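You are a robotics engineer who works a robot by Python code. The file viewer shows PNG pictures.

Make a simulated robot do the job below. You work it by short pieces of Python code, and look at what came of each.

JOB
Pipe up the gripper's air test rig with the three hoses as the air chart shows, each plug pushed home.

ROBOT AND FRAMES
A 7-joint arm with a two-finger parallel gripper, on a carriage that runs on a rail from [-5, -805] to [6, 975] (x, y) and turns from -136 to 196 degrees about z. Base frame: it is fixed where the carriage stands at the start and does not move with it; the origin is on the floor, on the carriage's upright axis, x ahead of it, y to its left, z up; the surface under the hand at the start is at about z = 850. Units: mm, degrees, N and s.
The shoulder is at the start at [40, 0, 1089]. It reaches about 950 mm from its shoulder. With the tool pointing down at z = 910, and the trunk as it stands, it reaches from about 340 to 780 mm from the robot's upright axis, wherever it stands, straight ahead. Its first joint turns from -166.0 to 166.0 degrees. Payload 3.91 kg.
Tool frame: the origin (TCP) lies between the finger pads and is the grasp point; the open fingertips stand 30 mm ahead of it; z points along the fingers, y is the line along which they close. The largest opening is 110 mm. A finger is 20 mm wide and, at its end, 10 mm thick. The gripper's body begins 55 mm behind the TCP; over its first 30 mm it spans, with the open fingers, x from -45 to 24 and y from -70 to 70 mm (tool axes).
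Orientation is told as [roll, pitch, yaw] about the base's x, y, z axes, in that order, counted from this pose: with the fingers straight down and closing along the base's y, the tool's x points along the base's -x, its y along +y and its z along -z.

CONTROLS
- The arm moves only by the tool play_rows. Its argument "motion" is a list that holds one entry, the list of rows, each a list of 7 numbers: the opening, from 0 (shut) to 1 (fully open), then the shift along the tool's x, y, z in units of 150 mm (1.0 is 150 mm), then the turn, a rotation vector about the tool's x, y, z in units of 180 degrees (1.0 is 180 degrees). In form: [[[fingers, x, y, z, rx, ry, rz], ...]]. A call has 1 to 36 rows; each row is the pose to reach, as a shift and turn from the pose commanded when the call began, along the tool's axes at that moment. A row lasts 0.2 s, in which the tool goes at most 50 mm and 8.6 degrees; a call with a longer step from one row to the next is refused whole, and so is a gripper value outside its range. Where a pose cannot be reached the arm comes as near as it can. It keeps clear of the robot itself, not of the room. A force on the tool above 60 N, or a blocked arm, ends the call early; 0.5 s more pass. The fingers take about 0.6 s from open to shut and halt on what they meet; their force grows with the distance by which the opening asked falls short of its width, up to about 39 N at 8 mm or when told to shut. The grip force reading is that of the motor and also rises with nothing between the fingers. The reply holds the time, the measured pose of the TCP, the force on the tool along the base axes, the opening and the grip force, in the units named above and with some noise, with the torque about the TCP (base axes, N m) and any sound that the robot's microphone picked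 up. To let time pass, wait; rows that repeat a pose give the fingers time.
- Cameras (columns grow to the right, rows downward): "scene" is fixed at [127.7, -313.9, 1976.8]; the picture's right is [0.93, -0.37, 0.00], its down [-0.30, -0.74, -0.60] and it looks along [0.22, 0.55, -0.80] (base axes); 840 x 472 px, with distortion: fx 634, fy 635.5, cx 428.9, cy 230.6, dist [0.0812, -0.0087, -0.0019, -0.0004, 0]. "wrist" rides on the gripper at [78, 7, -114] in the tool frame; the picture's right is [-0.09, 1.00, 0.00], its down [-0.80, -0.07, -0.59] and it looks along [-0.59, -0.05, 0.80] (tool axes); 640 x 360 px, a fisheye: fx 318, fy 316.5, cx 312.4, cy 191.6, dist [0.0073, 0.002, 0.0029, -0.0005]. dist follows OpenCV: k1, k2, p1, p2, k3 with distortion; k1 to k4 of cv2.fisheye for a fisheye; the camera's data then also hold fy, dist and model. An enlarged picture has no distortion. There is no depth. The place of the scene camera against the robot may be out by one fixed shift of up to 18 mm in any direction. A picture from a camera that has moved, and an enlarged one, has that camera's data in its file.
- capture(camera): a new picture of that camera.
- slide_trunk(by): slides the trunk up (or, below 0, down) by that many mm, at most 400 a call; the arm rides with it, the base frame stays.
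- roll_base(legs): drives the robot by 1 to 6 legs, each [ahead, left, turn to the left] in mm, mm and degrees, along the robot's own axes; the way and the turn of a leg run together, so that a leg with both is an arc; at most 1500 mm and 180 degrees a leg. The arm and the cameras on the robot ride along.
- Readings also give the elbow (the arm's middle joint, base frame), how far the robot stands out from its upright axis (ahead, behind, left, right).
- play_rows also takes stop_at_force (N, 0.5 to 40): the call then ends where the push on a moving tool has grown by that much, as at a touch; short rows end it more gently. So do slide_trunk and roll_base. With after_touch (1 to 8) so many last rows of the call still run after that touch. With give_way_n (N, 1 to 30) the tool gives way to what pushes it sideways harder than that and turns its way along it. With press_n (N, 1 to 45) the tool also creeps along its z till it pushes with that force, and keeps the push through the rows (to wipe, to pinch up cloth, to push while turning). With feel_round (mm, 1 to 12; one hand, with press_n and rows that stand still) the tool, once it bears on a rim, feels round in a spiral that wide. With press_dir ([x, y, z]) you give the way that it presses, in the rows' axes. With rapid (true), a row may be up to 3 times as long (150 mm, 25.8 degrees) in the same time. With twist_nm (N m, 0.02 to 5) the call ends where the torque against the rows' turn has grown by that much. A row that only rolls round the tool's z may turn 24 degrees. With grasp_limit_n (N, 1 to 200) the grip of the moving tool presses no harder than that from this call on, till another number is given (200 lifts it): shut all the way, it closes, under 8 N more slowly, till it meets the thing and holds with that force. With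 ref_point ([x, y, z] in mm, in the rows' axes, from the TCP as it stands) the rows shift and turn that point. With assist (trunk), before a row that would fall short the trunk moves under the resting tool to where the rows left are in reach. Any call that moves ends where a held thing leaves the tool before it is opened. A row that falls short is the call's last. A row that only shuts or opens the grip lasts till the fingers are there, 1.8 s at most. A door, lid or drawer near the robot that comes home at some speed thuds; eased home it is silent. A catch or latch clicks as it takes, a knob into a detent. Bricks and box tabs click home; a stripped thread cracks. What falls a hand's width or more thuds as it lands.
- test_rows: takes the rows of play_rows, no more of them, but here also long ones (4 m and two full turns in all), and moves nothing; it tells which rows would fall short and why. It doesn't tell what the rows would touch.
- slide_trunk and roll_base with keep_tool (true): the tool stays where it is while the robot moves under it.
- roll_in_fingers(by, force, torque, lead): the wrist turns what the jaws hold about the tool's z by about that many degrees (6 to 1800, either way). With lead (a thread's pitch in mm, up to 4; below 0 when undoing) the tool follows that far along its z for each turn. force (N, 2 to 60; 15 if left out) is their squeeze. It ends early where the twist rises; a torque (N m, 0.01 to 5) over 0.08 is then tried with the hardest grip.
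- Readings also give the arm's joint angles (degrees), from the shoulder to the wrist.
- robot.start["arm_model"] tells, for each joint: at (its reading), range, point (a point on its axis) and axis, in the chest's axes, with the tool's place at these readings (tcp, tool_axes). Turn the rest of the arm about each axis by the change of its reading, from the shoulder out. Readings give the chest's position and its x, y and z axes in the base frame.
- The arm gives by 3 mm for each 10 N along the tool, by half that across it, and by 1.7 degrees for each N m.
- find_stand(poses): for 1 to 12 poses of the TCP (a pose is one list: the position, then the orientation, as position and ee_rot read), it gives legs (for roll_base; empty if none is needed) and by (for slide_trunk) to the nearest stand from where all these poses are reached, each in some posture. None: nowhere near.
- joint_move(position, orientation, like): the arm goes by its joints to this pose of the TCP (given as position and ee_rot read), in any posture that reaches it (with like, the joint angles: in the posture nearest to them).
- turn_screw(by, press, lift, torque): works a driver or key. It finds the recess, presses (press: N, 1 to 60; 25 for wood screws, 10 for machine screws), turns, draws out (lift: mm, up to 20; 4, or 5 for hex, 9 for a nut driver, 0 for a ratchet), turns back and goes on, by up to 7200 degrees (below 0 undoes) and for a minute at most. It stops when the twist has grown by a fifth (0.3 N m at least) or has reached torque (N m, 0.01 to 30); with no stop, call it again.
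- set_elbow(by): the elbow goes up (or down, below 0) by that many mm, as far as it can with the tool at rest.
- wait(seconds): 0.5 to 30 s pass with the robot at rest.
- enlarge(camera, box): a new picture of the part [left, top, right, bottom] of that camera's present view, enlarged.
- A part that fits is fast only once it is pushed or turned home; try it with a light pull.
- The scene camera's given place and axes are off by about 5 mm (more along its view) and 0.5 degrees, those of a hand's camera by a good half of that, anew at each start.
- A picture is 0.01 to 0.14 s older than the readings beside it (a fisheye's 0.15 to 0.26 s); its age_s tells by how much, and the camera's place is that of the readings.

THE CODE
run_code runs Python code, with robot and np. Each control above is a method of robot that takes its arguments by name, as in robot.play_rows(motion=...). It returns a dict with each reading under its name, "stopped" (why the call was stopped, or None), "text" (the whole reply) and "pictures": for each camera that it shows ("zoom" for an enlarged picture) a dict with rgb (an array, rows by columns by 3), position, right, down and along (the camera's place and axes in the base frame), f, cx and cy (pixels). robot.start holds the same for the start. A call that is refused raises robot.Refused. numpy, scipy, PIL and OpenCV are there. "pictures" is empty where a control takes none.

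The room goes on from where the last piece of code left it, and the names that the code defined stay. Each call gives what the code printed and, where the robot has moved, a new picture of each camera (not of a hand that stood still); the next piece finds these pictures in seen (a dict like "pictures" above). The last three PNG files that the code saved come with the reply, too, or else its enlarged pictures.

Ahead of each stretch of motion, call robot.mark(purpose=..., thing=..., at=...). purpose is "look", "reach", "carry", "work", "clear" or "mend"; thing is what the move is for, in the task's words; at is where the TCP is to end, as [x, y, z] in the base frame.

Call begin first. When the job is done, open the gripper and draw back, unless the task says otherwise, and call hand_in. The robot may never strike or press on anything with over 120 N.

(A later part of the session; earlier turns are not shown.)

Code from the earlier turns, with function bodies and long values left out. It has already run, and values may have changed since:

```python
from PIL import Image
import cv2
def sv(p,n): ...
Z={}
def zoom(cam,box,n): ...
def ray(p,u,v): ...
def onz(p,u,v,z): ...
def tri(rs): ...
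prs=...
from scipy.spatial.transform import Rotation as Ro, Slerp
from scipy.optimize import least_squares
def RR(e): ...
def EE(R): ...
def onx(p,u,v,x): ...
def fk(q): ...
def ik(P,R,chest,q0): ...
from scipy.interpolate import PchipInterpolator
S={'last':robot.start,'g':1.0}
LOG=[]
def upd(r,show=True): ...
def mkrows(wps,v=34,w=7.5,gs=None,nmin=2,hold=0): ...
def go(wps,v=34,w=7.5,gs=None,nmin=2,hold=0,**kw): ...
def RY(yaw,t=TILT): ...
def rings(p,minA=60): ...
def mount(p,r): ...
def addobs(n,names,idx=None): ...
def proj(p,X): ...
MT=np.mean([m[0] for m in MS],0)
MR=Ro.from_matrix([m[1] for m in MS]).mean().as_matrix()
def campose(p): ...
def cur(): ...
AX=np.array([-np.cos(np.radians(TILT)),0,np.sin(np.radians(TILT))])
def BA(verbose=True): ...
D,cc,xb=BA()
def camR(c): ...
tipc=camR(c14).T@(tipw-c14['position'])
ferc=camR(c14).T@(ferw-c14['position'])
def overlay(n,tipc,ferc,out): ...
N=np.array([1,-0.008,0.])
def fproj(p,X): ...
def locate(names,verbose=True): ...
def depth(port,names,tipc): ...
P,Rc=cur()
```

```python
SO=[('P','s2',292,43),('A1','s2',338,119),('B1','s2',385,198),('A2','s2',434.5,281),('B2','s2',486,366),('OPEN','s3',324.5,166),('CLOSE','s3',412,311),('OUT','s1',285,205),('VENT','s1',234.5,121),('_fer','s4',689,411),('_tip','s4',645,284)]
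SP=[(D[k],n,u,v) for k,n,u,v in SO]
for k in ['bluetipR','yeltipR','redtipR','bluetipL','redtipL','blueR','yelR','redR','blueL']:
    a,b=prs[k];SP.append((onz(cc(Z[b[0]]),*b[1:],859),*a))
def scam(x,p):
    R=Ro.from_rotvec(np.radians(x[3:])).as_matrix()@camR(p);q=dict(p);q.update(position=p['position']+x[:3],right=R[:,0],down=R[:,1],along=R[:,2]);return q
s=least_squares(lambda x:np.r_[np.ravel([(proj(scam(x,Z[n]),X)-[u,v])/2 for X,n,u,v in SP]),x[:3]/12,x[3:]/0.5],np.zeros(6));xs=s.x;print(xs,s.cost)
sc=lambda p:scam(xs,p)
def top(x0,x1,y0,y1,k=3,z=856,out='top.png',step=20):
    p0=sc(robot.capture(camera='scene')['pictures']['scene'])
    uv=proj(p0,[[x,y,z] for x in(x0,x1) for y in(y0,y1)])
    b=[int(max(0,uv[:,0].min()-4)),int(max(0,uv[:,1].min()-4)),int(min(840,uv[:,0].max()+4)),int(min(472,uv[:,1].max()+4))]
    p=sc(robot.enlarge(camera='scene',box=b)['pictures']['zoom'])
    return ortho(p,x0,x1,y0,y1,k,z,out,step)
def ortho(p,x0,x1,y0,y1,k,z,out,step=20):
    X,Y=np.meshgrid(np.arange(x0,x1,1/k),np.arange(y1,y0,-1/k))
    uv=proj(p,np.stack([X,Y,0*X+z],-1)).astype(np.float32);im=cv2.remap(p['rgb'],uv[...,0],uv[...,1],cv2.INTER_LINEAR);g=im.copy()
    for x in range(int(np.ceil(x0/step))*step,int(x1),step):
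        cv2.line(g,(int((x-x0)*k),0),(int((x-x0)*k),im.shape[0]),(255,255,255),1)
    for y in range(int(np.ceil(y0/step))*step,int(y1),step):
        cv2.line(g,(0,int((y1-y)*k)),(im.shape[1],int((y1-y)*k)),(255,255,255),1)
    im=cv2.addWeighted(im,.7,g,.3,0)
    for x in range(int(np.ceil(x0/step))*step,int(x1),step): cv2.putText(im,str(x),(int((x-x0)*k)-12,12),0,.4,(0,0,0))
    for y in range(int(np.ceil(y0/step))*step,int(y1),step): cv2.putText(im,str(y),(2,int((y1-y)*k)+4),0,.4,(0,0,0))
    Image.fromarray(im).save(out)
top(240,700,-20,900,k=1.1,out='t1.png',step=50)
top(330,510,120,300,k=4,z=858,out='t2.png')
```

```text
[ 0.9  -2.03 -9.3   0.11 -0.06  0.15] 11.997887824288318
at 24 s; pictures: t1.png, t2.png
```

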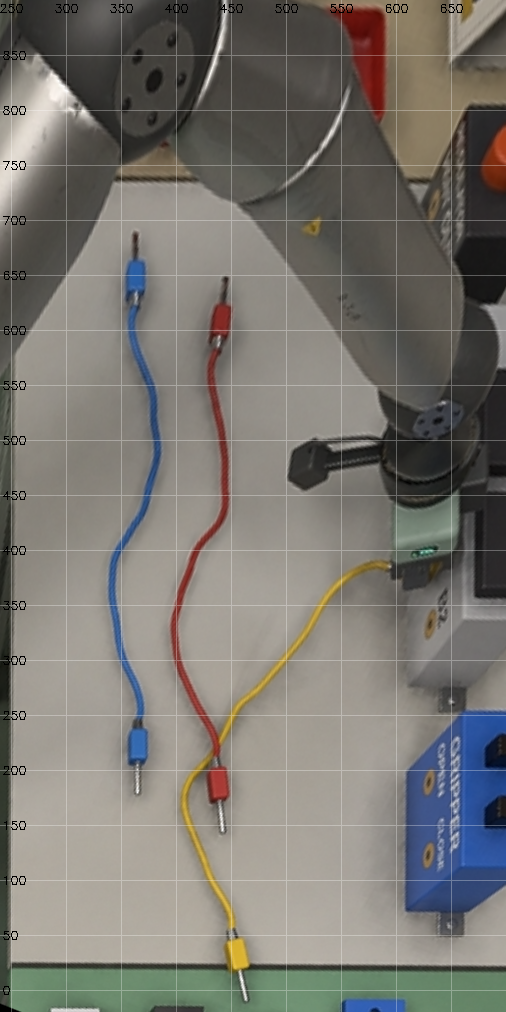

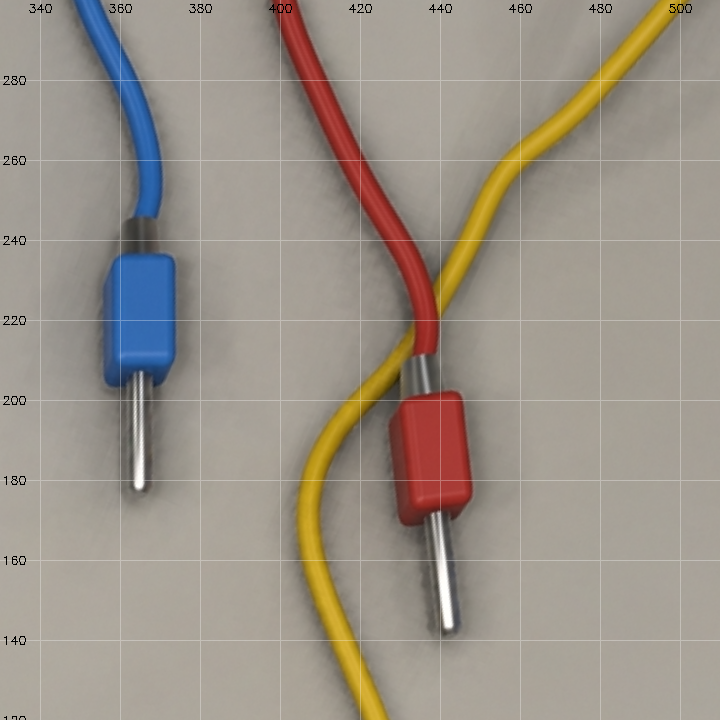

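```python
Rd=Ro.from_rotvec(np.radians(xb[3:6])).as_matrix()
c2t=lambda X:MT+MR@(xb[:3]+Rd@X)
tipc=tipc+[0.4,0.1,0]
TIP=c2t(tipc);FER=c2t(ferc);print(TIP,FER,(TIP-FER)/np.linalg.norm(TIP-FER),AX);CT=TIP-42.3*AX;CT[1]=0;print(CT)
C=np.array([437.5,185.3,858.5]);R=RY(-84.2);G=C-R@CT;print(G)
P,Rc=cur()
robot.mark(purpose='clear',thing='yellow plug in A2',at=list(P-45*Rc[:,2]))
upd(robot.play_rows(motion=[[[0.28,0,0,0,0,0,0]]]));S['g']=0.28
robot.mark(purpose='reach',thing='red hose, right plug',at=list(G))
wp=[(P-45*Rc[:,2],Rc),([520,310,992],RY(-25)),([450,222,965],RY(-75)),(G-35*R[:,2],R)]
print(robot.test_rows(motion=[mkrows(wp)])['text'])
go(wp,gs=[.28,.28,.25,.25])
zoom('wrist',[240,60,380,200],'w25')
```

```text
[-40.27   0.22  40.02] [21.98  0.22 17.22] [-0.94 -0.    0.34] [-0.94  0.    0.34]
[-0.52  0.   25.56]
[436.57 194.49 882.34]
t 24.9 pos [588.2, 357.0, 923.1] rot [-0.1, -20.3, -0.2] F [0.0, -0.3, -1.4] T [-0.02, -0.02, 0.01] gap 30.9 gf 0.1 stop None q [-45.4, 40.9, -30.1, 103.6, 27.6, 23.0, 1.5] {'mean force': [1.1, -0.02, 0.6], "joints allow a turn about the tool's z of": [200.0, -250.0]}
every row is in reach
t 28.7 pos [434.0, 203.0, 914.6] rot [-0.4, -20.0, -83.4] F [-0.3, -0.5, -0.1] T [0.0, -0.01, 0.02] gap 27.7 gf 0.1 stop None q [-67.4, 47.4, -62.7, 125.7, 36.7, 37.1, 65.8] {"joints allow a turn about the tool's z of": [130.0, -320.0]}
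at 29 s; pictures: scene, wrist, w25.png
```

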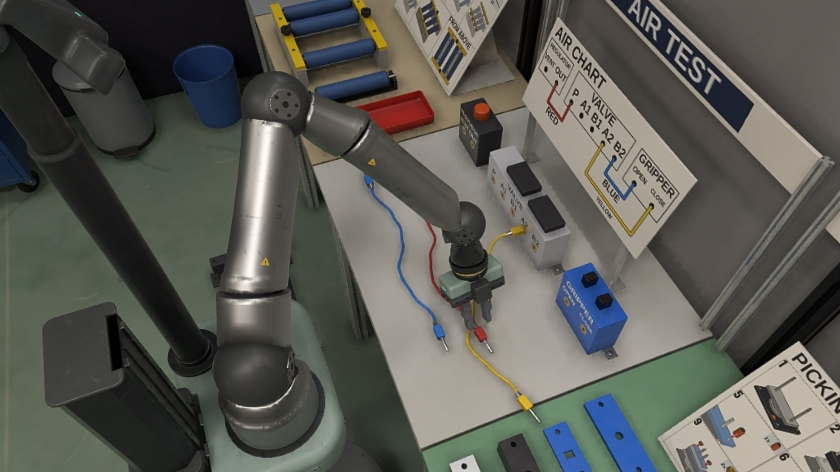

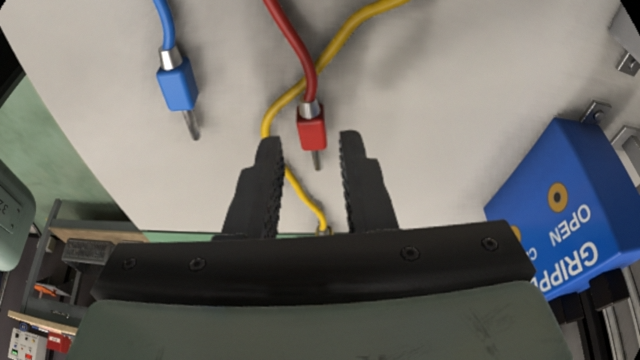

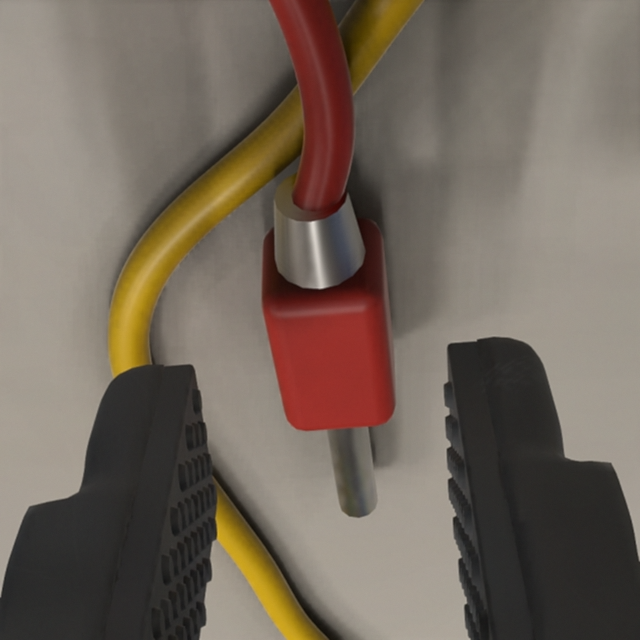

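```python
c=cc(Z['w25'])
print(tri([ray(c,312,199),ray(sc(Z['s7']),366.5,118)]),tri([ray(c,358.5,503),ray(sc(Z['s7']),427,212)]))
def plug_on_table(n,fer,tip,z=858.6):
    c=cc(Z[n]);f=onz(c,*fer,z);t=onz(c,*tip,z);L=np.linalg.norm(t-f);a=(t-f)/L
    C=((f+23.9*a)+(t-42.3*a))/2;yaw=np.degrees(np.arctan2(a[1],a[0]));print('fer',f,'tip',t,'len',round(L,1),'C',C,'yaw',round(yaw,1));return C,yaw
C,yaw=plug_on_table('w25',(312,199),(358.5,503))
ortho(c,390,470,140,240,8,853.5,'t3.png',10)
print(cur()[0],EE(cur()[1]))
```

```text
(array([435.47, 207.91, 860.2 ]), array([[-0.7 ,  0.14, -0.13],
       [ 0.7 , -0.14,  0.13]])) (array([443.76, 143.12, 856.47]), array([[-0.9 ,  0.1 , -0.21],
       [ 0.9 , -0.1 ,  0.21]]))
fer [436.22 206.35 858.6 ] tip [444.49 145.47 858.6 ] len 61.4 C [439.12 185.02 858.6 ] yaw -82.3
[436.71 206.29 913.79] [ -0.42 -19.99 -83.59]
at 29 s; pictures: t3.png
```

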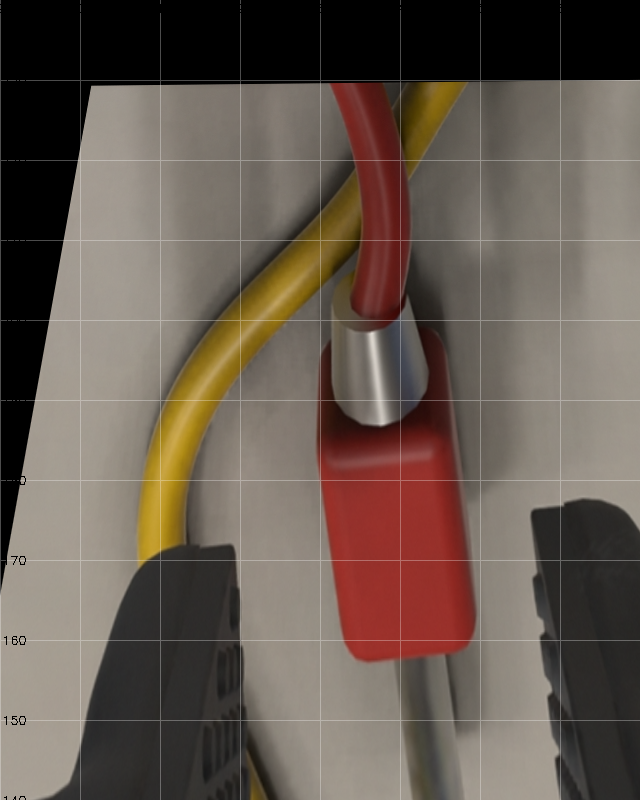

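```python
R=RY(-82.5,17);C=np.array([439.5,185.0,859.3]);G=C-R@CT;print(G)
r=go([(G+[0,1,17],R),(G+[0,0,0.3],R)],v=8,gs=[.2,.2],stop_at_force=5)
zoom('wrist',[250,90,380,220],'w26');print(cur()[0])
```

```text
[438.46 192.9  883.59]
t 30.6 pos [437.3, 191.9, 884.2] rot [0.2, -16.9, -83.0] F [0.2, 0.1, -0.9] T [0.0, 0.01, 0.01] gap 21.7 gf 0.0 stop None q [-59.5, 46.6, -55.6, 126.7, 41.3, 31.4, 59.6] {"joints allow a turn about the tool's z of": [140.0, -320.0]}
[438.69 193.99 885.22]
at 31 s; pictures: scene, wrist, w26.png
```

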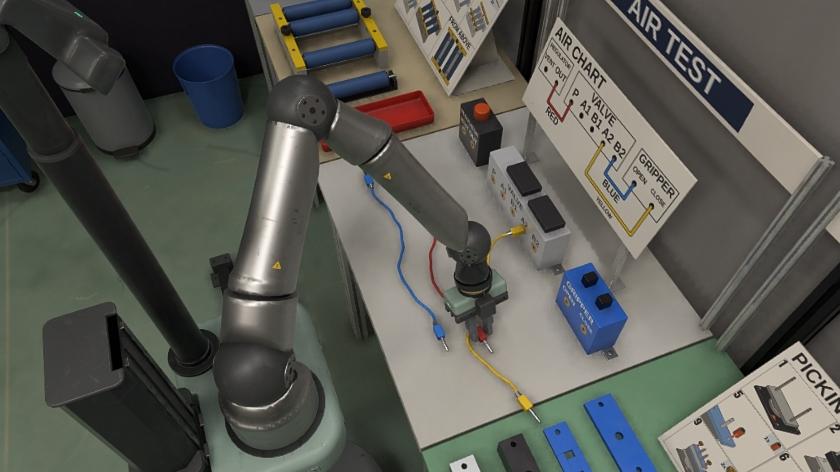

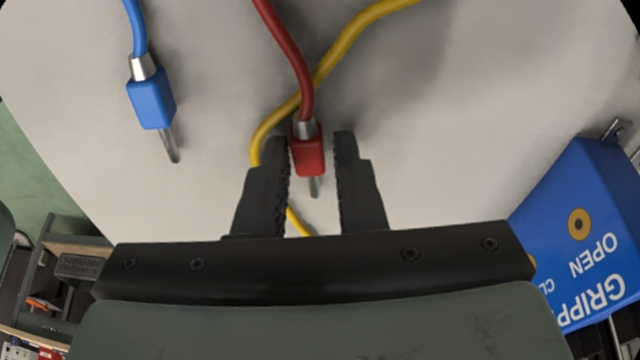

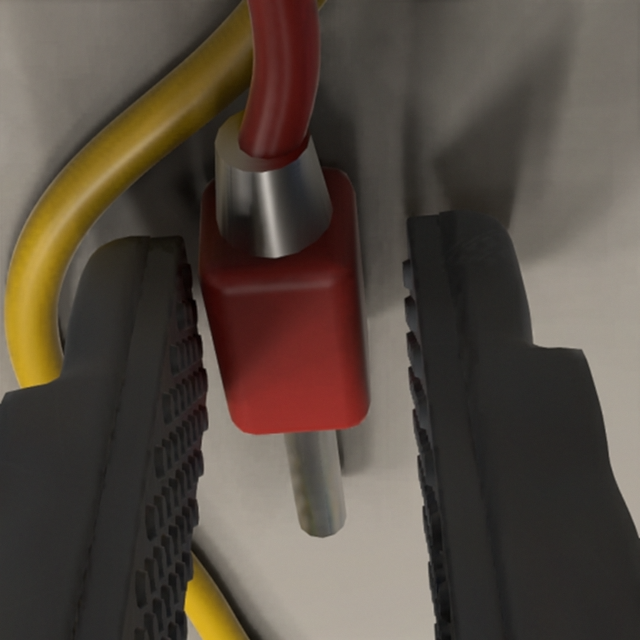

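```python
def shut(dx,dy,dz):
    d=[dx/150,dy/150,dz/150,0,0,0]
    r=upd(robot.play_rows(motion=[[[min(S['g'],0.2)]+d,[0]+d,[0]+d]]));S['g']=0;return r
shut(0.8,-1.2,1.0)
zoom('wrist',[260,110,380,230],'w27');overlay('w27',tipc,ferc,'o1.png');print(cur()[0])
```

```text
t 31.4 pos [437.1, 190.5, 883.1] rot [0.1, -16.8, -82.6] F [-1.2, -0.5, -0.4] T [-0.04, -0.03, -0.03] gap 15.1 gf 38.8 stop None q [-59.4, 46.6, -55.3, 126.8, 41.4, 31.0, 59.2] {'mean force': [-0.38, 0.07, 0.64], "joints allow a turn about the tool's z of": [140.0, -320.0]}
[438.64 192.27 883.81]
at 31 s; pictures: scene, wrist, w27.png, o1.png
```

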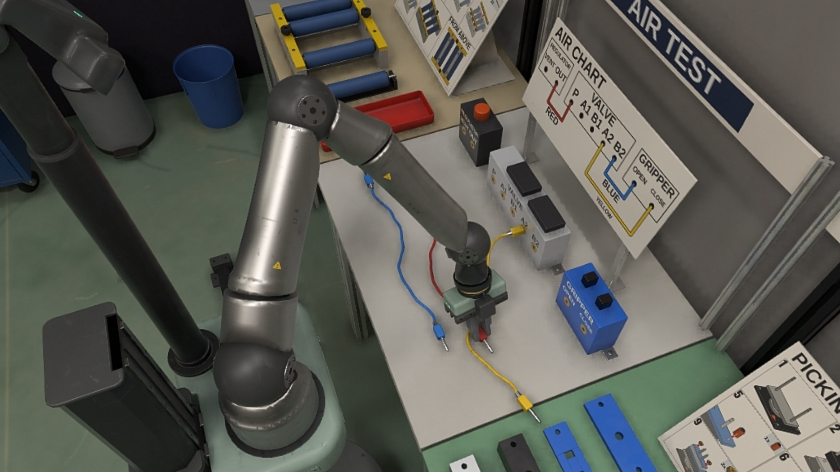

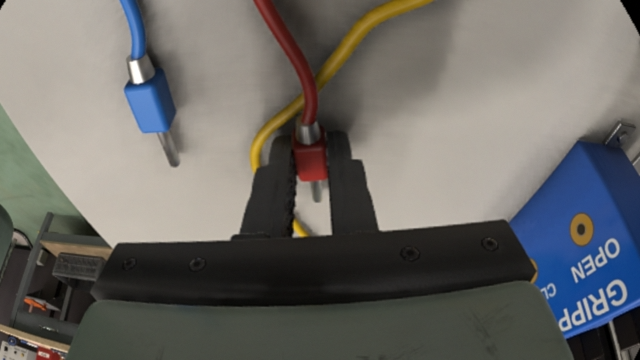

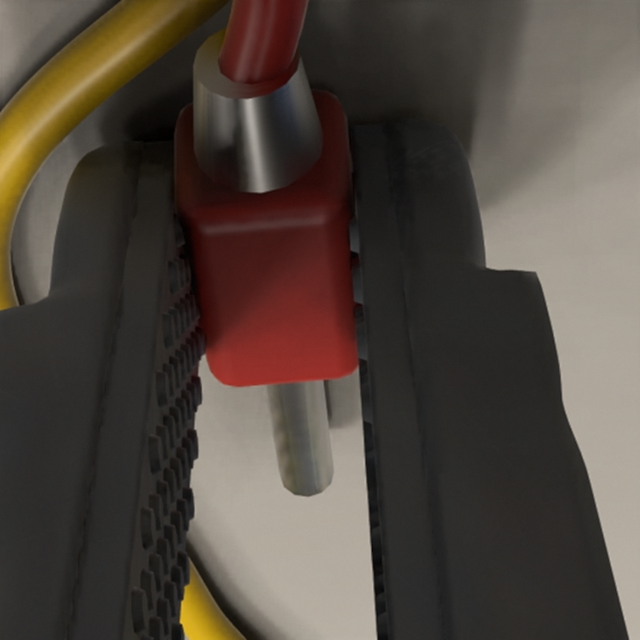

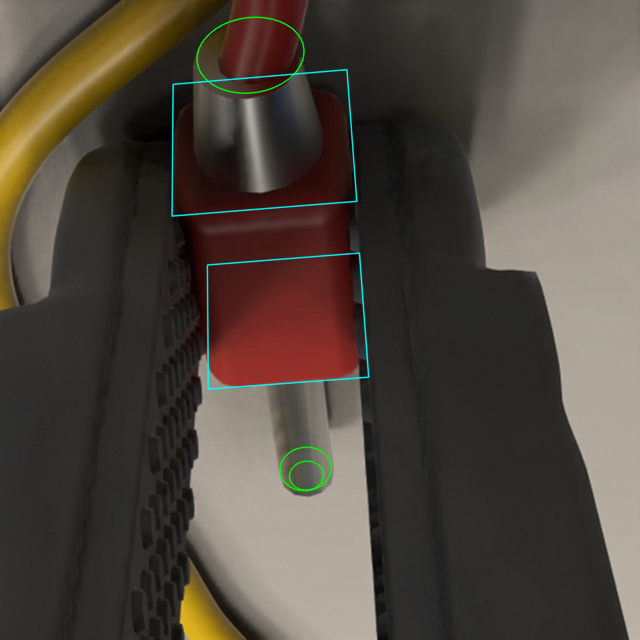

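```python
import time
def simrod(pts,path,B=3e5,mu=0.5,Wp=200,dt=None,T=1.0):
    # pts: hose polyline from held ferrule to free ferrule, then the free plug's heading; path: list of (ferrule xyz, yaw)
    pts=np.array(pts,float);s=np.r_[0,np.cumsum(np.linalg.norm(np.diff(pts,axis=0),axis=1))];n=17;l=s[-1]/n
    X=np.stack([np.interp(np.linspace(0,s[-1],n+1),s,pts[:,i]) for i in range(2)]+[np.zeros(n+1)],1)
    d=X[-1]-X[-2];X=np.vstack([2*X[0]-X[1],X,X[-1]+d,X[-1]+2*d]);m=len(X);W=np.full(m,l);W[-2]=Wp*.8;W[-1]=Wp*.1;W[-3]=Wp*.1
    D2=np.diff(np.eye(m),2,axis=0);kb=np.full(m-2,B/l**3);kb[-1]*=20;Kb=np.kron(D2.T@(kb[:,None]*D2),np.eye(3))
    PP=np.array([np.r_[p,y] for p,y in path]);ss=np.r_[0,np.cumsum(np.linalg.norm(np.diff(PP,axis=0),axis=1))];fp=PchipInterpolator(ss,PP);Nn=W.copy();out=[]
    for u in np.linspace(0,ss[-1],int(ss[-1]/4)):
        q=fp(u);h=np.array([np.cos(np.radians(q[3])),np.sin(np.radians(q[3])),0]);X0=X.copy();X[0]=q[:3]+h*l/2;X[1]=q[:3]-h*l/2
        for it in range(25):
            e=np.diff(X,axis=0);ln=np.linalg.norm(e,axis=1);t=e/ln[:,None];J=np.zeros((m-1,m,3));i=np.arange(m-1);J[i,i]=-t;J[i,i+1]=t;J=J.reshape(m-1,-1)
            dx=(X-X0)[:,:2];pen=X[:,2]<0;Nn=0.7*Nn+0.3*np.where(pen,-300*X[:,2],0).clip(0,3*W)
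            cf=mu*Nn/np.maximum(np.linalg.norm(dx,axis=1),0.05 if it else 2)
            g=np.c_[cf[:,None]*dx,W+300*X[:,2]*pen].ravel()+Kb@X.ravel()+500*J.T@(ln-l)
            H=Kb+500*J.T@J+np.diag(np.c_[cf,cf,300*(X[:,2]<0.3)].ravel()+4)
            X[2:]-=np.linalg.solve(H[6:,6:],g[6:]).reshape(-1,3)
        out.append(X.copy())
    return out
def draw(outs,name):
    ims=[]
    for o in outs:
        im=np.full((900,420,3),230,np.uint8);f=lambda X:np.c_[X[:,0]-220,880-X[:,1]].astype(np.int32)
        cv2.polylines(im,[f(np.array([[364,180],[364,245],[342,360],[382,500],[360,600],[363,688]]))],False,(0,0,255),3)
        cv2.rectangle(im,(30,880-735),(391,880-20),(0,0,0),1)
        for X in o[::12]: cv2.polylines(im,[f(X)],False,(180,140,140),1)
        cv2.polylines(im,[f(o[-1])],False,(255,0,0),3);ims.append(im)
    Image.fromarray(np.hstack(ims)).resize((210*len(ims),450)).save(name)
t0=time.time()
yel=[(526,482),(522,440),(535,385),(495,290),(470,235),(478,140),(475,112)]
yp=[([526,482,0],82),([525,478,28],80),([515,410,56],42),([518,362,46],6),([533,356,42],0)]
red=[(436,209),(430,240),(398,320),(420,400),(444,440),(440,520),(430,565),(438,587)]
lo=[([436,209,0],-82),([436,215,50],-80),([470,350,90],-45),([515,480,60],-8),([533,506,42],0)]
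hi=[([436,209,0],-82),([436,225,70],-80),([470,370,200],-45),([515,490,170],-8),([533,506,42],0)]
prm=[(3e5,.4,150),(3e5,.8,200),(6e5,.4,150)]
draw([simrod(yel,yp,*p) for p in prm],'y.png')
draw([simrod(red,pa,*p) for pa in(lo,hi) for p in prm],'r.png');print(time.time()-t0)
```

```text
1.6061925888061523
at 31 s; pictures: y.png, r.png
```

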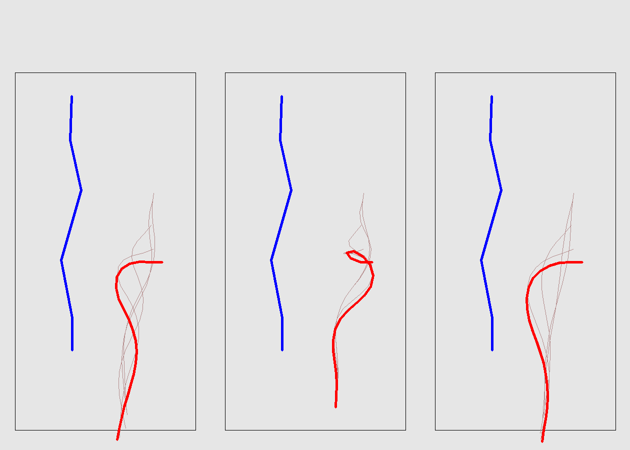

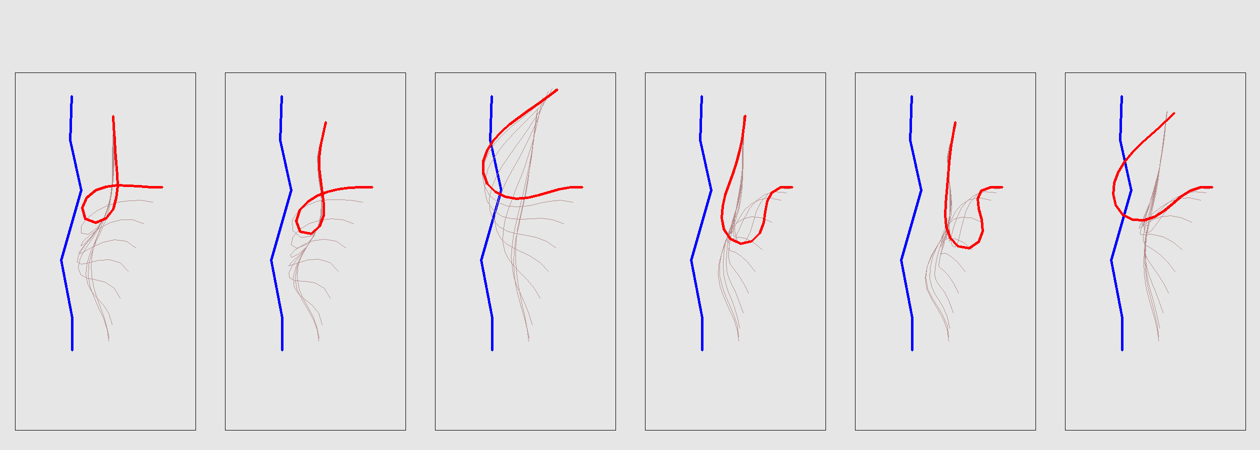

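```python
RI=RY(-0.45)
def prepose(k,gap=12): return D[k]-RI@(TIP+gap*AX)
pre=prepose('P');P,Rc=cur()
robot.mark(purpose='carry',thing='red hose plug to valve P',at=list(pre))
wp=[(P+[0,12,70],RY(-80,18)),([485,360,1075],RY(-45)),([535,490,1045],RY(-8)),(pre,RI)]
print(robot.test_rows(motion=[mkrows(wp)])['text'])
go(wp,v=30)
zoom('wrist',[260,110,380,230],'w28');overlay('w28',tipc,ferc,'o1.png');print(cur()[0],EE(cur()[1]),pre)
depth('P',['B2','B1','A1','OUT','VENT'],tipc)
```

```text
every row is in reach
t 36.1 pos [547.1, 505.9, 926.8] rot [0.0, -20.0, -0.8] F [0.4, -0.3, -1.3] T [0.04, -0.03, -0.02] gap 15.1 gf 39.0 stop None q [-65.6, 48.6, -39.5, 93.9, 29.6, 32.1, 18.3] {"joints allow a turn about the tool's z of": [180.0, -250.0]}
[547.26 506.44 926.08] [ -0.06 -20.21  -0.78] [549.11 506.2  924.8 ]
no A1
locate ['B2', 'B1', 'OUT', 'VENT'] [-0.26 -0.43  0.99 -0.01 -0.06 -0.05] cost 1.2
tip rel port [-13.91  -0.6    2.62]
at 36 s; pictures: scene, wrist, w28.png, o1.png
```

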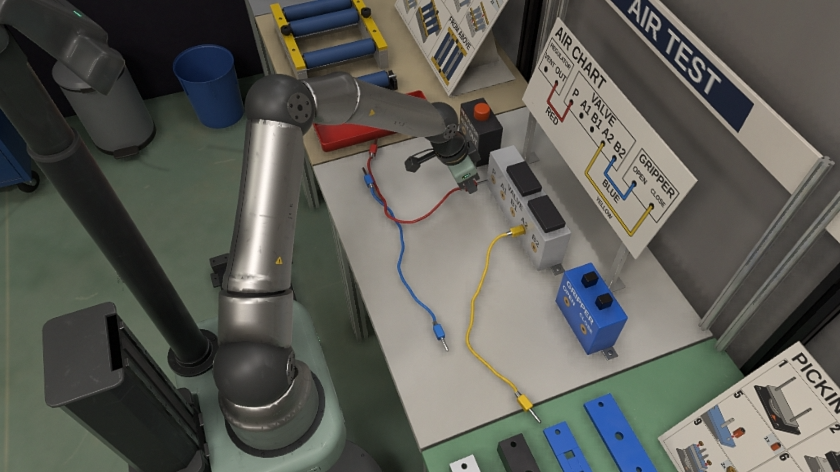

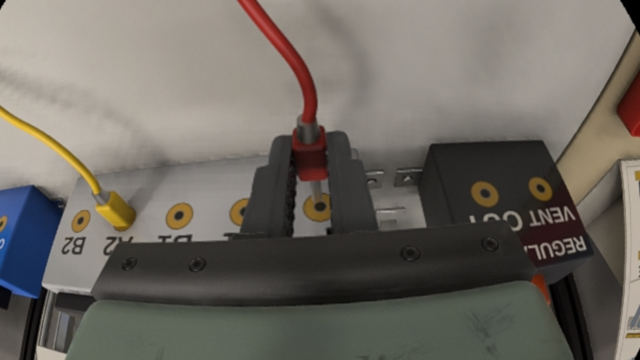

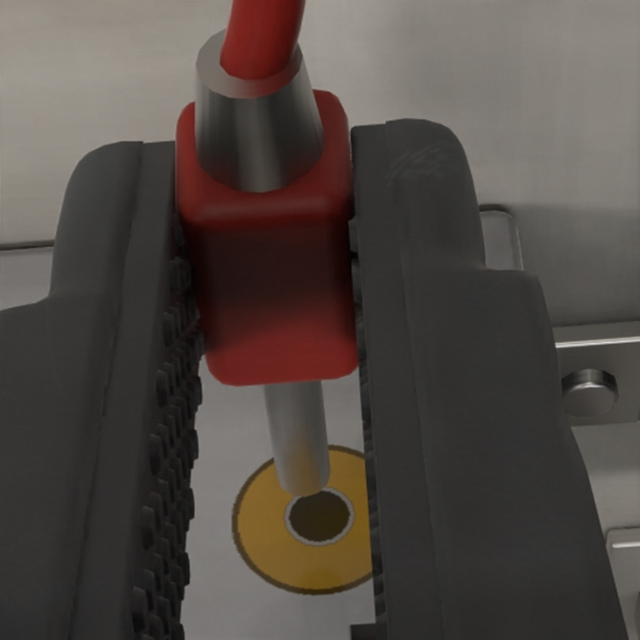

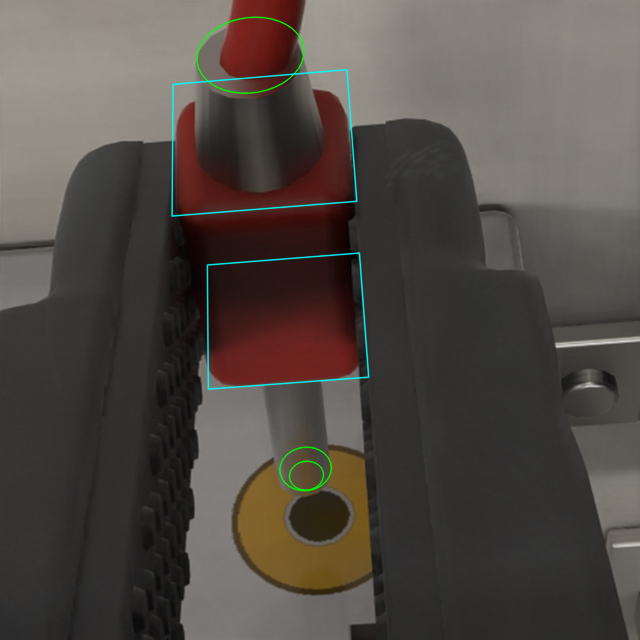

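```python
def insert(k,colour,rel,names):
    rel=np.array(rel,float);P,Rc=cur()
    tipw=P+Rc@TIP;d=np.array([0,-rel[1]-0.008*rel[0],-rel[2]]);gap=-rel[0]
    B=tipw+d-RI@TIP
    robot.mark(purpose='work',thing=f'push {colour} hose plug home in {k}',at=list(B+(gap+28.6)*N))
    r=go([(B+(gap-6)*N,RI),(B+(gap+13)*N,RI)],v=3.5,stop_at_force=7)
    if r['stopped']: print('EARLY STOP');depth(k,names,tipc);return False
    t=depth(k,names,tipc);P,Rc=cur()
    r=go([(P+(28.6-t[0]+8.5)*N,Rc)],v=2.5,hold=1,stop_at_force=30)
    t=depth(k,names,tipc);zoom('wrist',[260,110,380,230],'home')
    if r['stopped'] or 'heard' not in r: print('CHECK');return False
    P,Rc=cur();robot.mark(purpose='work',thing=f'light pull on {colour} plug in {k}',at=list(P))
    r=go([(P-(-r['wrist_force'][0]/2.3+2.2)*N,Rc)],v=4,hold=2)
    depth(k,names,tipc);zoom('wrist',[260,110,380,230],'pulled');return True
insert('P','red',[-13.9,-0.85,3.1],['B2','B1','A1','OUT','VENT'])
```

```text
t 38.5 pos [573.0, 505.2, 924.3] rot [0.3, -19.8, -0.1] F [-2.2, 1.4, 1.3] T [0.03, -0.09, 0.07] gap 15.1 gf 39.1 stop None q [-61.7, 50.5, -37.8, 89.2, 29.7, 33.7, 16.6] {"joints allow a turn about the tool's z of": [180.0, -250.0]}
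locate ['B2', 'B1', 'A1', 'OUT', 'VENT'] [-2.4  -1.29  0.93 -0.04  0.04 -0.13] cost 7.3
tip rel port [10.26  0.16  0.18]
t 41.4 pos [590.3, 506.5, 923.9] rot [0.1, -18.8, -0.2] F [-27.1, -1.2, 5.6] T [-0.07, 0.26, -0.09] gap 15.1 gf 38.8 stop None q [-59.0, 52.5, -37.2, 84.4, 29.5, 37.1, 16.6] {"joints allow a turn about the tool's z of": [180.0, -240.0], 'heard': 'snap'}
locate ['B2', 'B1', 'A1', 'OUT', 'VENT'] [-1.89 -1.51  1.27 -0.03  0.01  0.01] cost 6.0
tip rel port [28.28  0.04 -0.38]
t 43.1 pos [590.1, 504.9, 924.8] rot [0.4, -20.1, -0.1] F [4.1, 2.6, 1.7] T [0.1, -0.1, 0.08] gap 15.1 gf 39.4 stop None q [-59.7, 51.8, -37.2, 86.2, 29.4, 34.7, 16.4] {'mean force': [3.92, 2.64, 1.27], "joints allow a turn about the tool's z of": [180.0, -250.0]}
locate ['B2', 'B1', 'A1', 'OUT', 'VENT'] [ 0.76 -1.26  0.12  0.01 -0.04 -0.02] cost 1.9
tip rel port [28.38  0.08 -0.18]
at 43 s; pictures: scene, wrist, home.png, pulled.png
```

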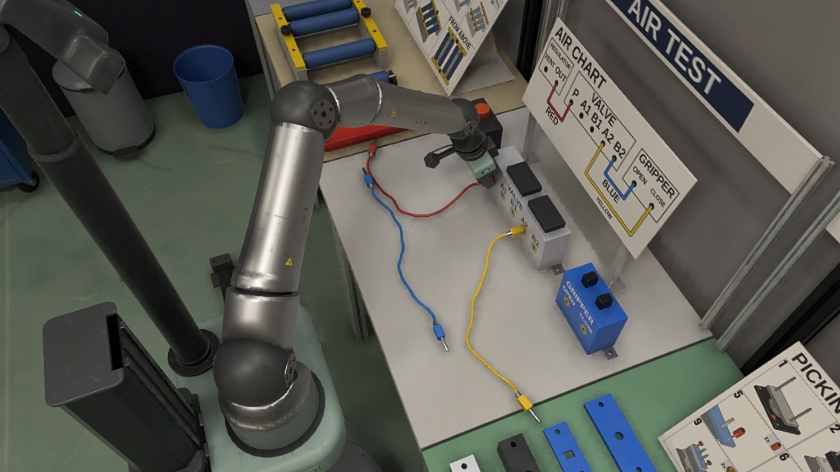

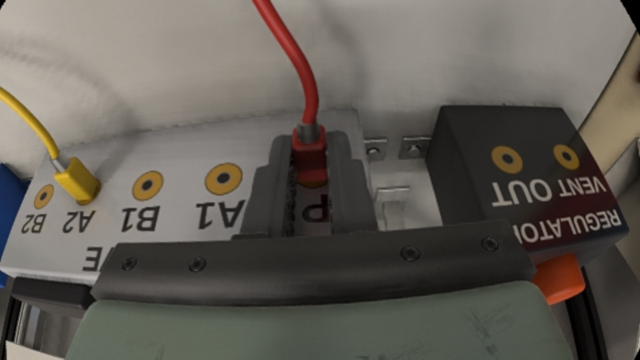

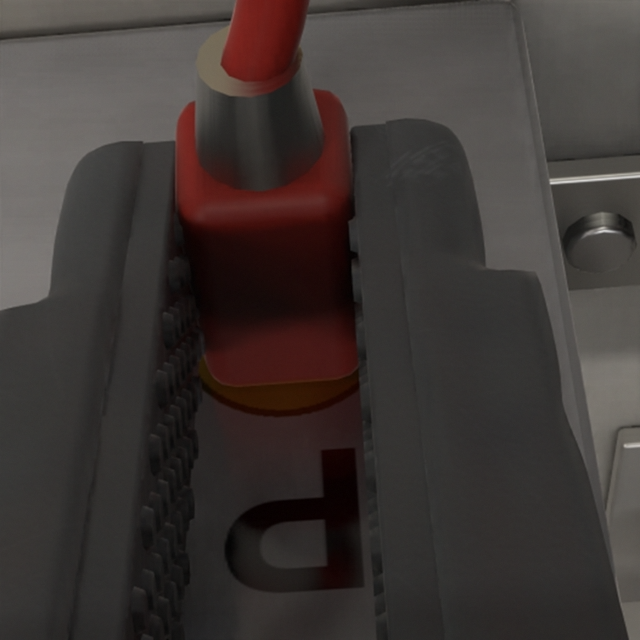

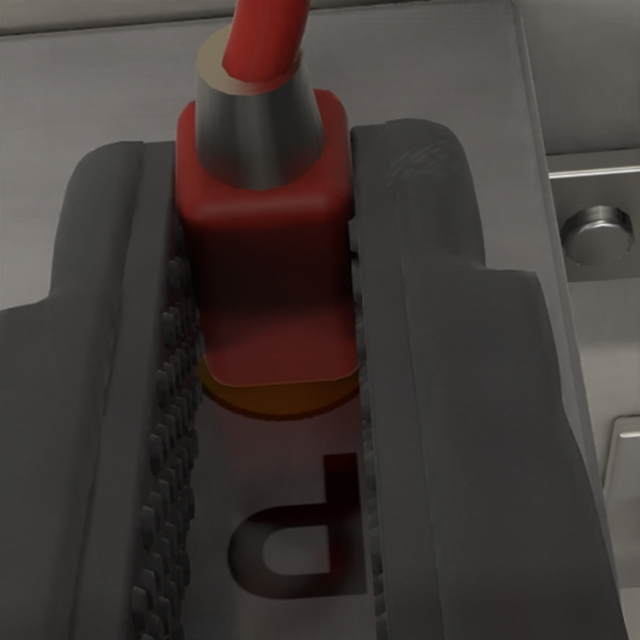

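```python
zoom('scene',[335,125,415,205],'s8')
top(300,480,600,790,k=4,z=858,out='t2.png')
p=cc(LOG[0]['pictures'].get('wrist',robot.start['pictures']['wrist']))
for u,v in [(572,20),(541,165),(614,31),(577,176)]: print(onz(p,u,v,852),onz(p,u,v,875))
```

```text
[294.4  776.68 852.  ] [293.47 754.95 875.  ]
[581.6  778.28 852.  ] [566.02 756.48 875.  ]
[295.19 894.65 852.  ] [294.21 866.91 875.  ]
[615.96 902.5  852.  ] [598.63 874.36 875.  ]
at 43 s; pictures: s8.png, t2.png
```

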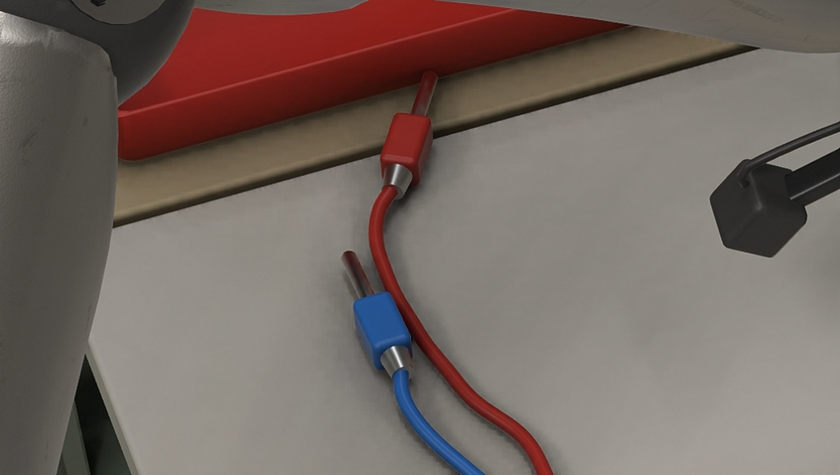

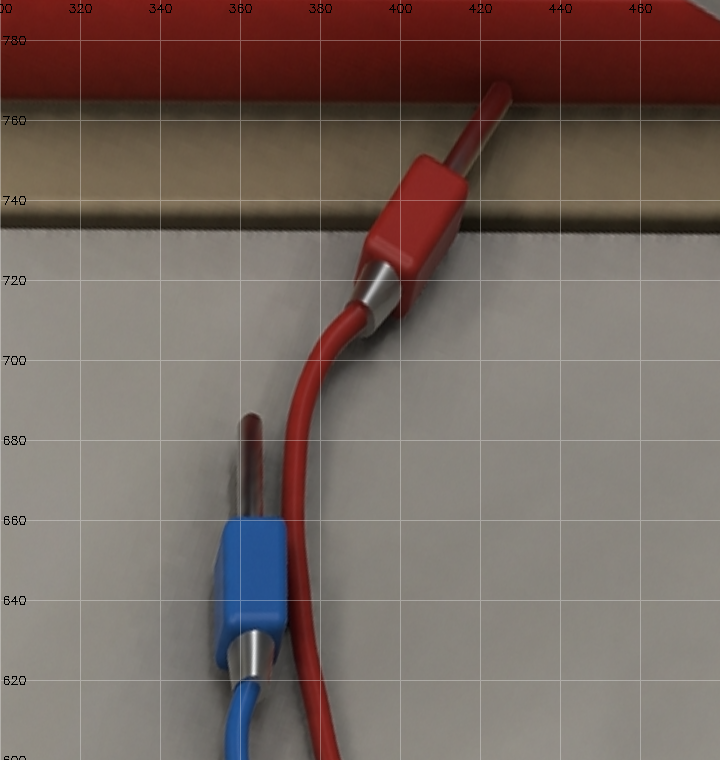

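```python
def release(thing):
    P,Rc=cur();robot.mark(purpose='clear',thing=thing,at=list(P-45*Rc[:,2]))
    upd(robot.play_rows(motion=[[[0.27,0,0,0,0,0,0]]]));S['g']=0.27
    return cur()
C=np.array([403,730.5,858.5]);R=RY(58);G=C-R@CT;print(G)
P,Rc=release('red plug in P')
robot.mark(purpose='reach',thing='red hose, free plug',at=list(G))
wp=[(P-45*Rc[:,2],Rc),([520,565,992],RY(14)),([410,690,965],RY(50)),(G-35*R[:,2],R)]
print(robot.test_rows(motion=[mkrows(wp)])['text'])
go(wp,gs=[.27,.27,.27,.27])
zoom('wrist',[240,60,380,200],'w29')
```

```text
[398.11 722.67 882.34]
t 44.1 pos [590.2, 504.7, 924.9] rot [0.5, -20.1, -0.2] F [0.1, 0.4, 0.1] T [0.01, -0.02, 0.01] gap 30.0 gf 0.1 stop None q [-59.6, 51.8, -37.2, 86.2, 29.4, 34.7, 16.4] {'mean force': [0.09, 0.17, -0.01], "joints allow a turn about the tool's z of": [180.0, -250.0]}
every row is in reach
t 47.2 pos [391.1, 710.6, 913.8] rot [0.3, -19.9, 57.8] F [0.0, 0.4, -0.4] T [0.0, 0.02, -0.01] gap 30.0 gf 0.0 stop None q [-67.3, 46.8, -14.5, 87.8, 22.4, 28.0, -16.9] {"joints allow a turn about the tool's z of": [220.0, -210.0]}
at 47 s; pictures: scene, wrist, w29.png
```

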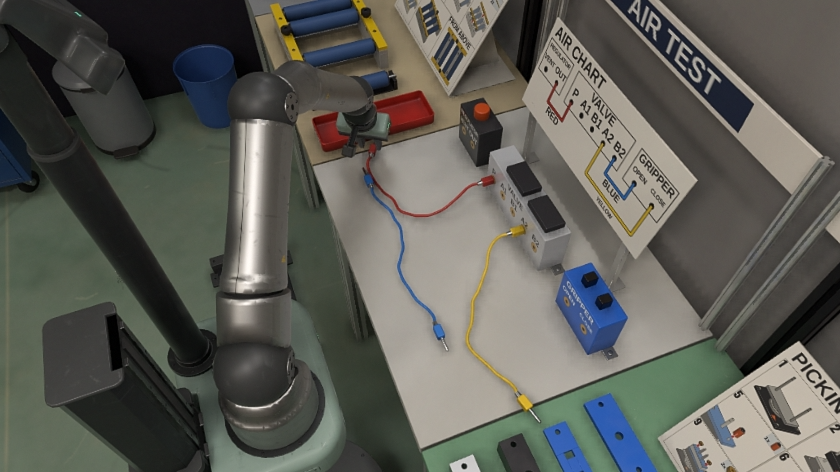

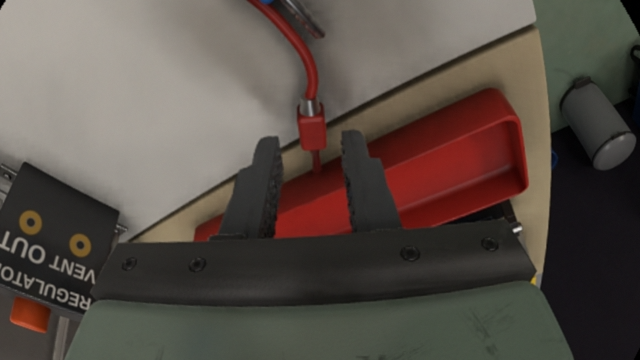

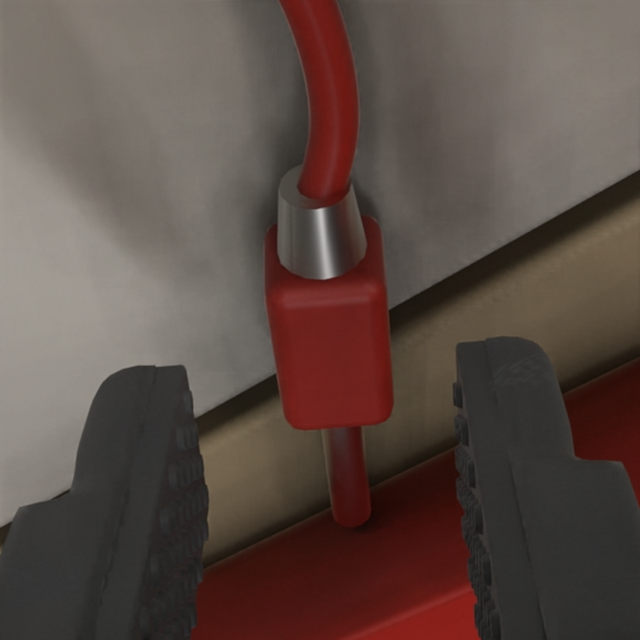

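```python
C,yaw=plug_on_table('w29',(315,186),(351,515))
R=RY(yaw);G=C-R@CT;print(G)
r=go([(G+[0,0,0.4],R)],v=8,gs=[.25],stop_at_force=5)
zoom('wrist',[260,110,380,230],'w30');overlay('w30',tipc,ferc,'w30.png');print(cur()[0])
```

```text
fer [388.32 710.36 858.6 ] tip [424.17 766.64 858.6 ] len 66.7 C [401.3  730.74 858.6 ] yaw 57.5
[396.34 722.95 882.44]
t 49.2 pos [397.7, 722.9, 884.4] rot [0.3, -19.8, 57.7] F [-0.5, -0.4, -0.2] T [-0.02, -0.02, 0.01] gap 26.8 gf 0.0 stop None q [-66.3, 51.4, -13.4, 84.2, 22.7, 26.9, -16.7] {"joints allow a turn about the tool's z of": [210.0, -210.0]}
[396.81 723.38 884.16]
at 49 s; pictures: scene, wrist, w30.png
```

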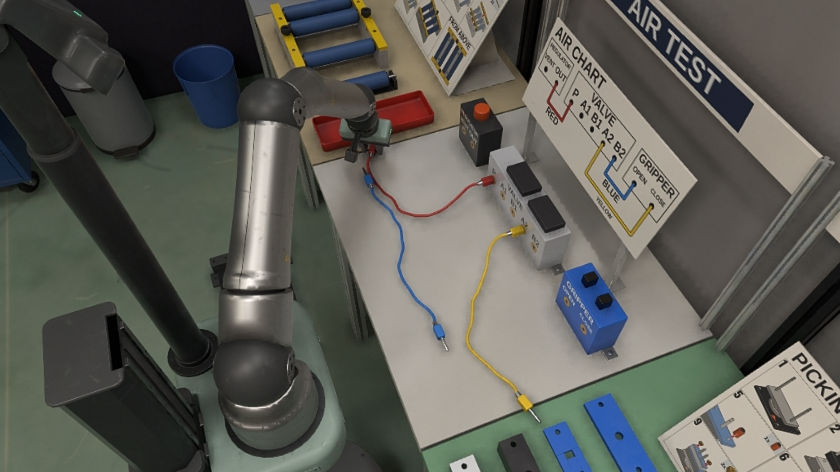

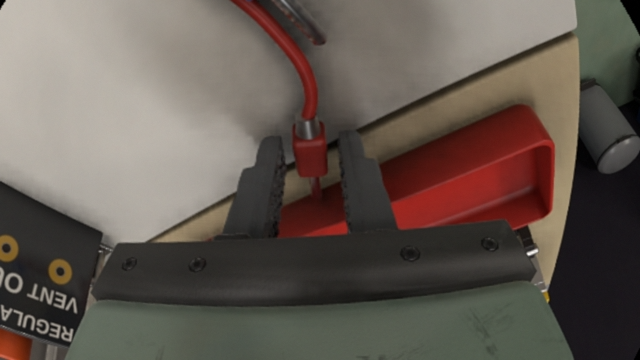

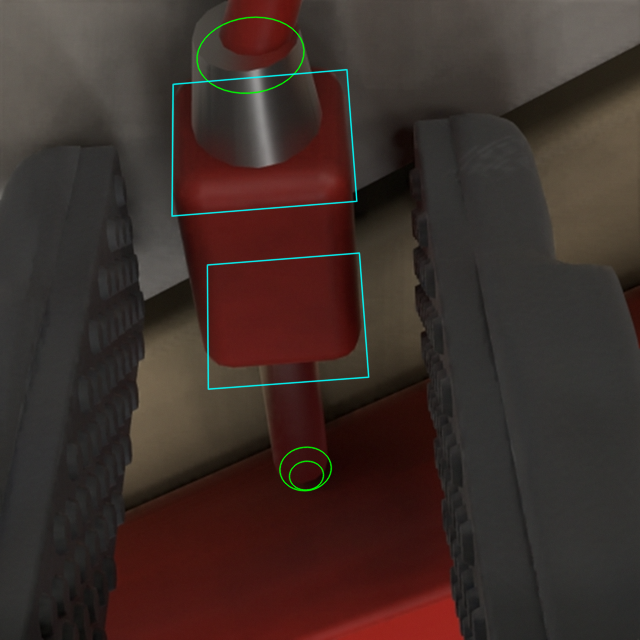

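```python
print('knob base',onz(sc(Z['s1']),294,32,963),onz(sc(Z['s1']),387,30,963))
r=shut(1.4,0,0.7)
assert 13<r['finger_gap']<17
pre=prepose('OUT');P,Rc=cur()
robot.mark(purpose='carry',thing='red hose plug to regulator OUT',at=list(pre))
wp=[(P+[0,-18,38],RY(54)),([480,645,945],RY(18)),([530,622,930],RY(3)),(pre,RI)]
print(robot.test_rows(motion=[mkrows(wp)])['text'])
go(wp,v=28)
zoom('wrist',[260,110,380,230],'w31');overlay('w31',tipc,ferc,'o1.png');print(cur()[0],EE(cur()[1]),pre)
depth('OUT',['B2','B1','A1','VENT'],tipc)
```

```text
knob base [626.39 648.82 963.  ] [659.97 636.55 963.  ]
t 50.1 pos [397.5, 722.6, 882.2] rot [0.2, -19.9, 57.2] F [0.5, 0.2, 2.3] T [0.06, -0.01, -0.03] gap 15.0 gf 39.1 stop None q [-66.5, 51.4, -13.6, 84.4, 22.8, 26.6, -16.2] {'mean force': [0.46, 0.83, 2.4], "joints allow a turn about the tool's z of": [220.0, -210.0]}
every row is in reach
t 53.0 pos [551.6, 622.2, 926.3] rot [0.0, -20.2, -0.4] F [-0.6, -0.4, -0.3] T [0.01, 0.01, -0.01] gap 15.0 gf 39.0 stop None q [-68.8, 59.4, -41.2, 72.7, 28.1, 44.2, 31.1] {"joints allow a turn about the tool's z of": [160.0, -250.0]}
[552.02 623.   925.07] [ -0.05 -20.21  -0.35] [550.09 620.84 924.8 ]
locate ['B1', 'A1', 'VENT'] [-1.08 -1.46  0.56 -0.32  0.01 -0.05] cost 6.7
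tip rel port [-11.09   0.12   1.05]
at 53 s; pictures: scene, wrist, w31.png, o1.png
```

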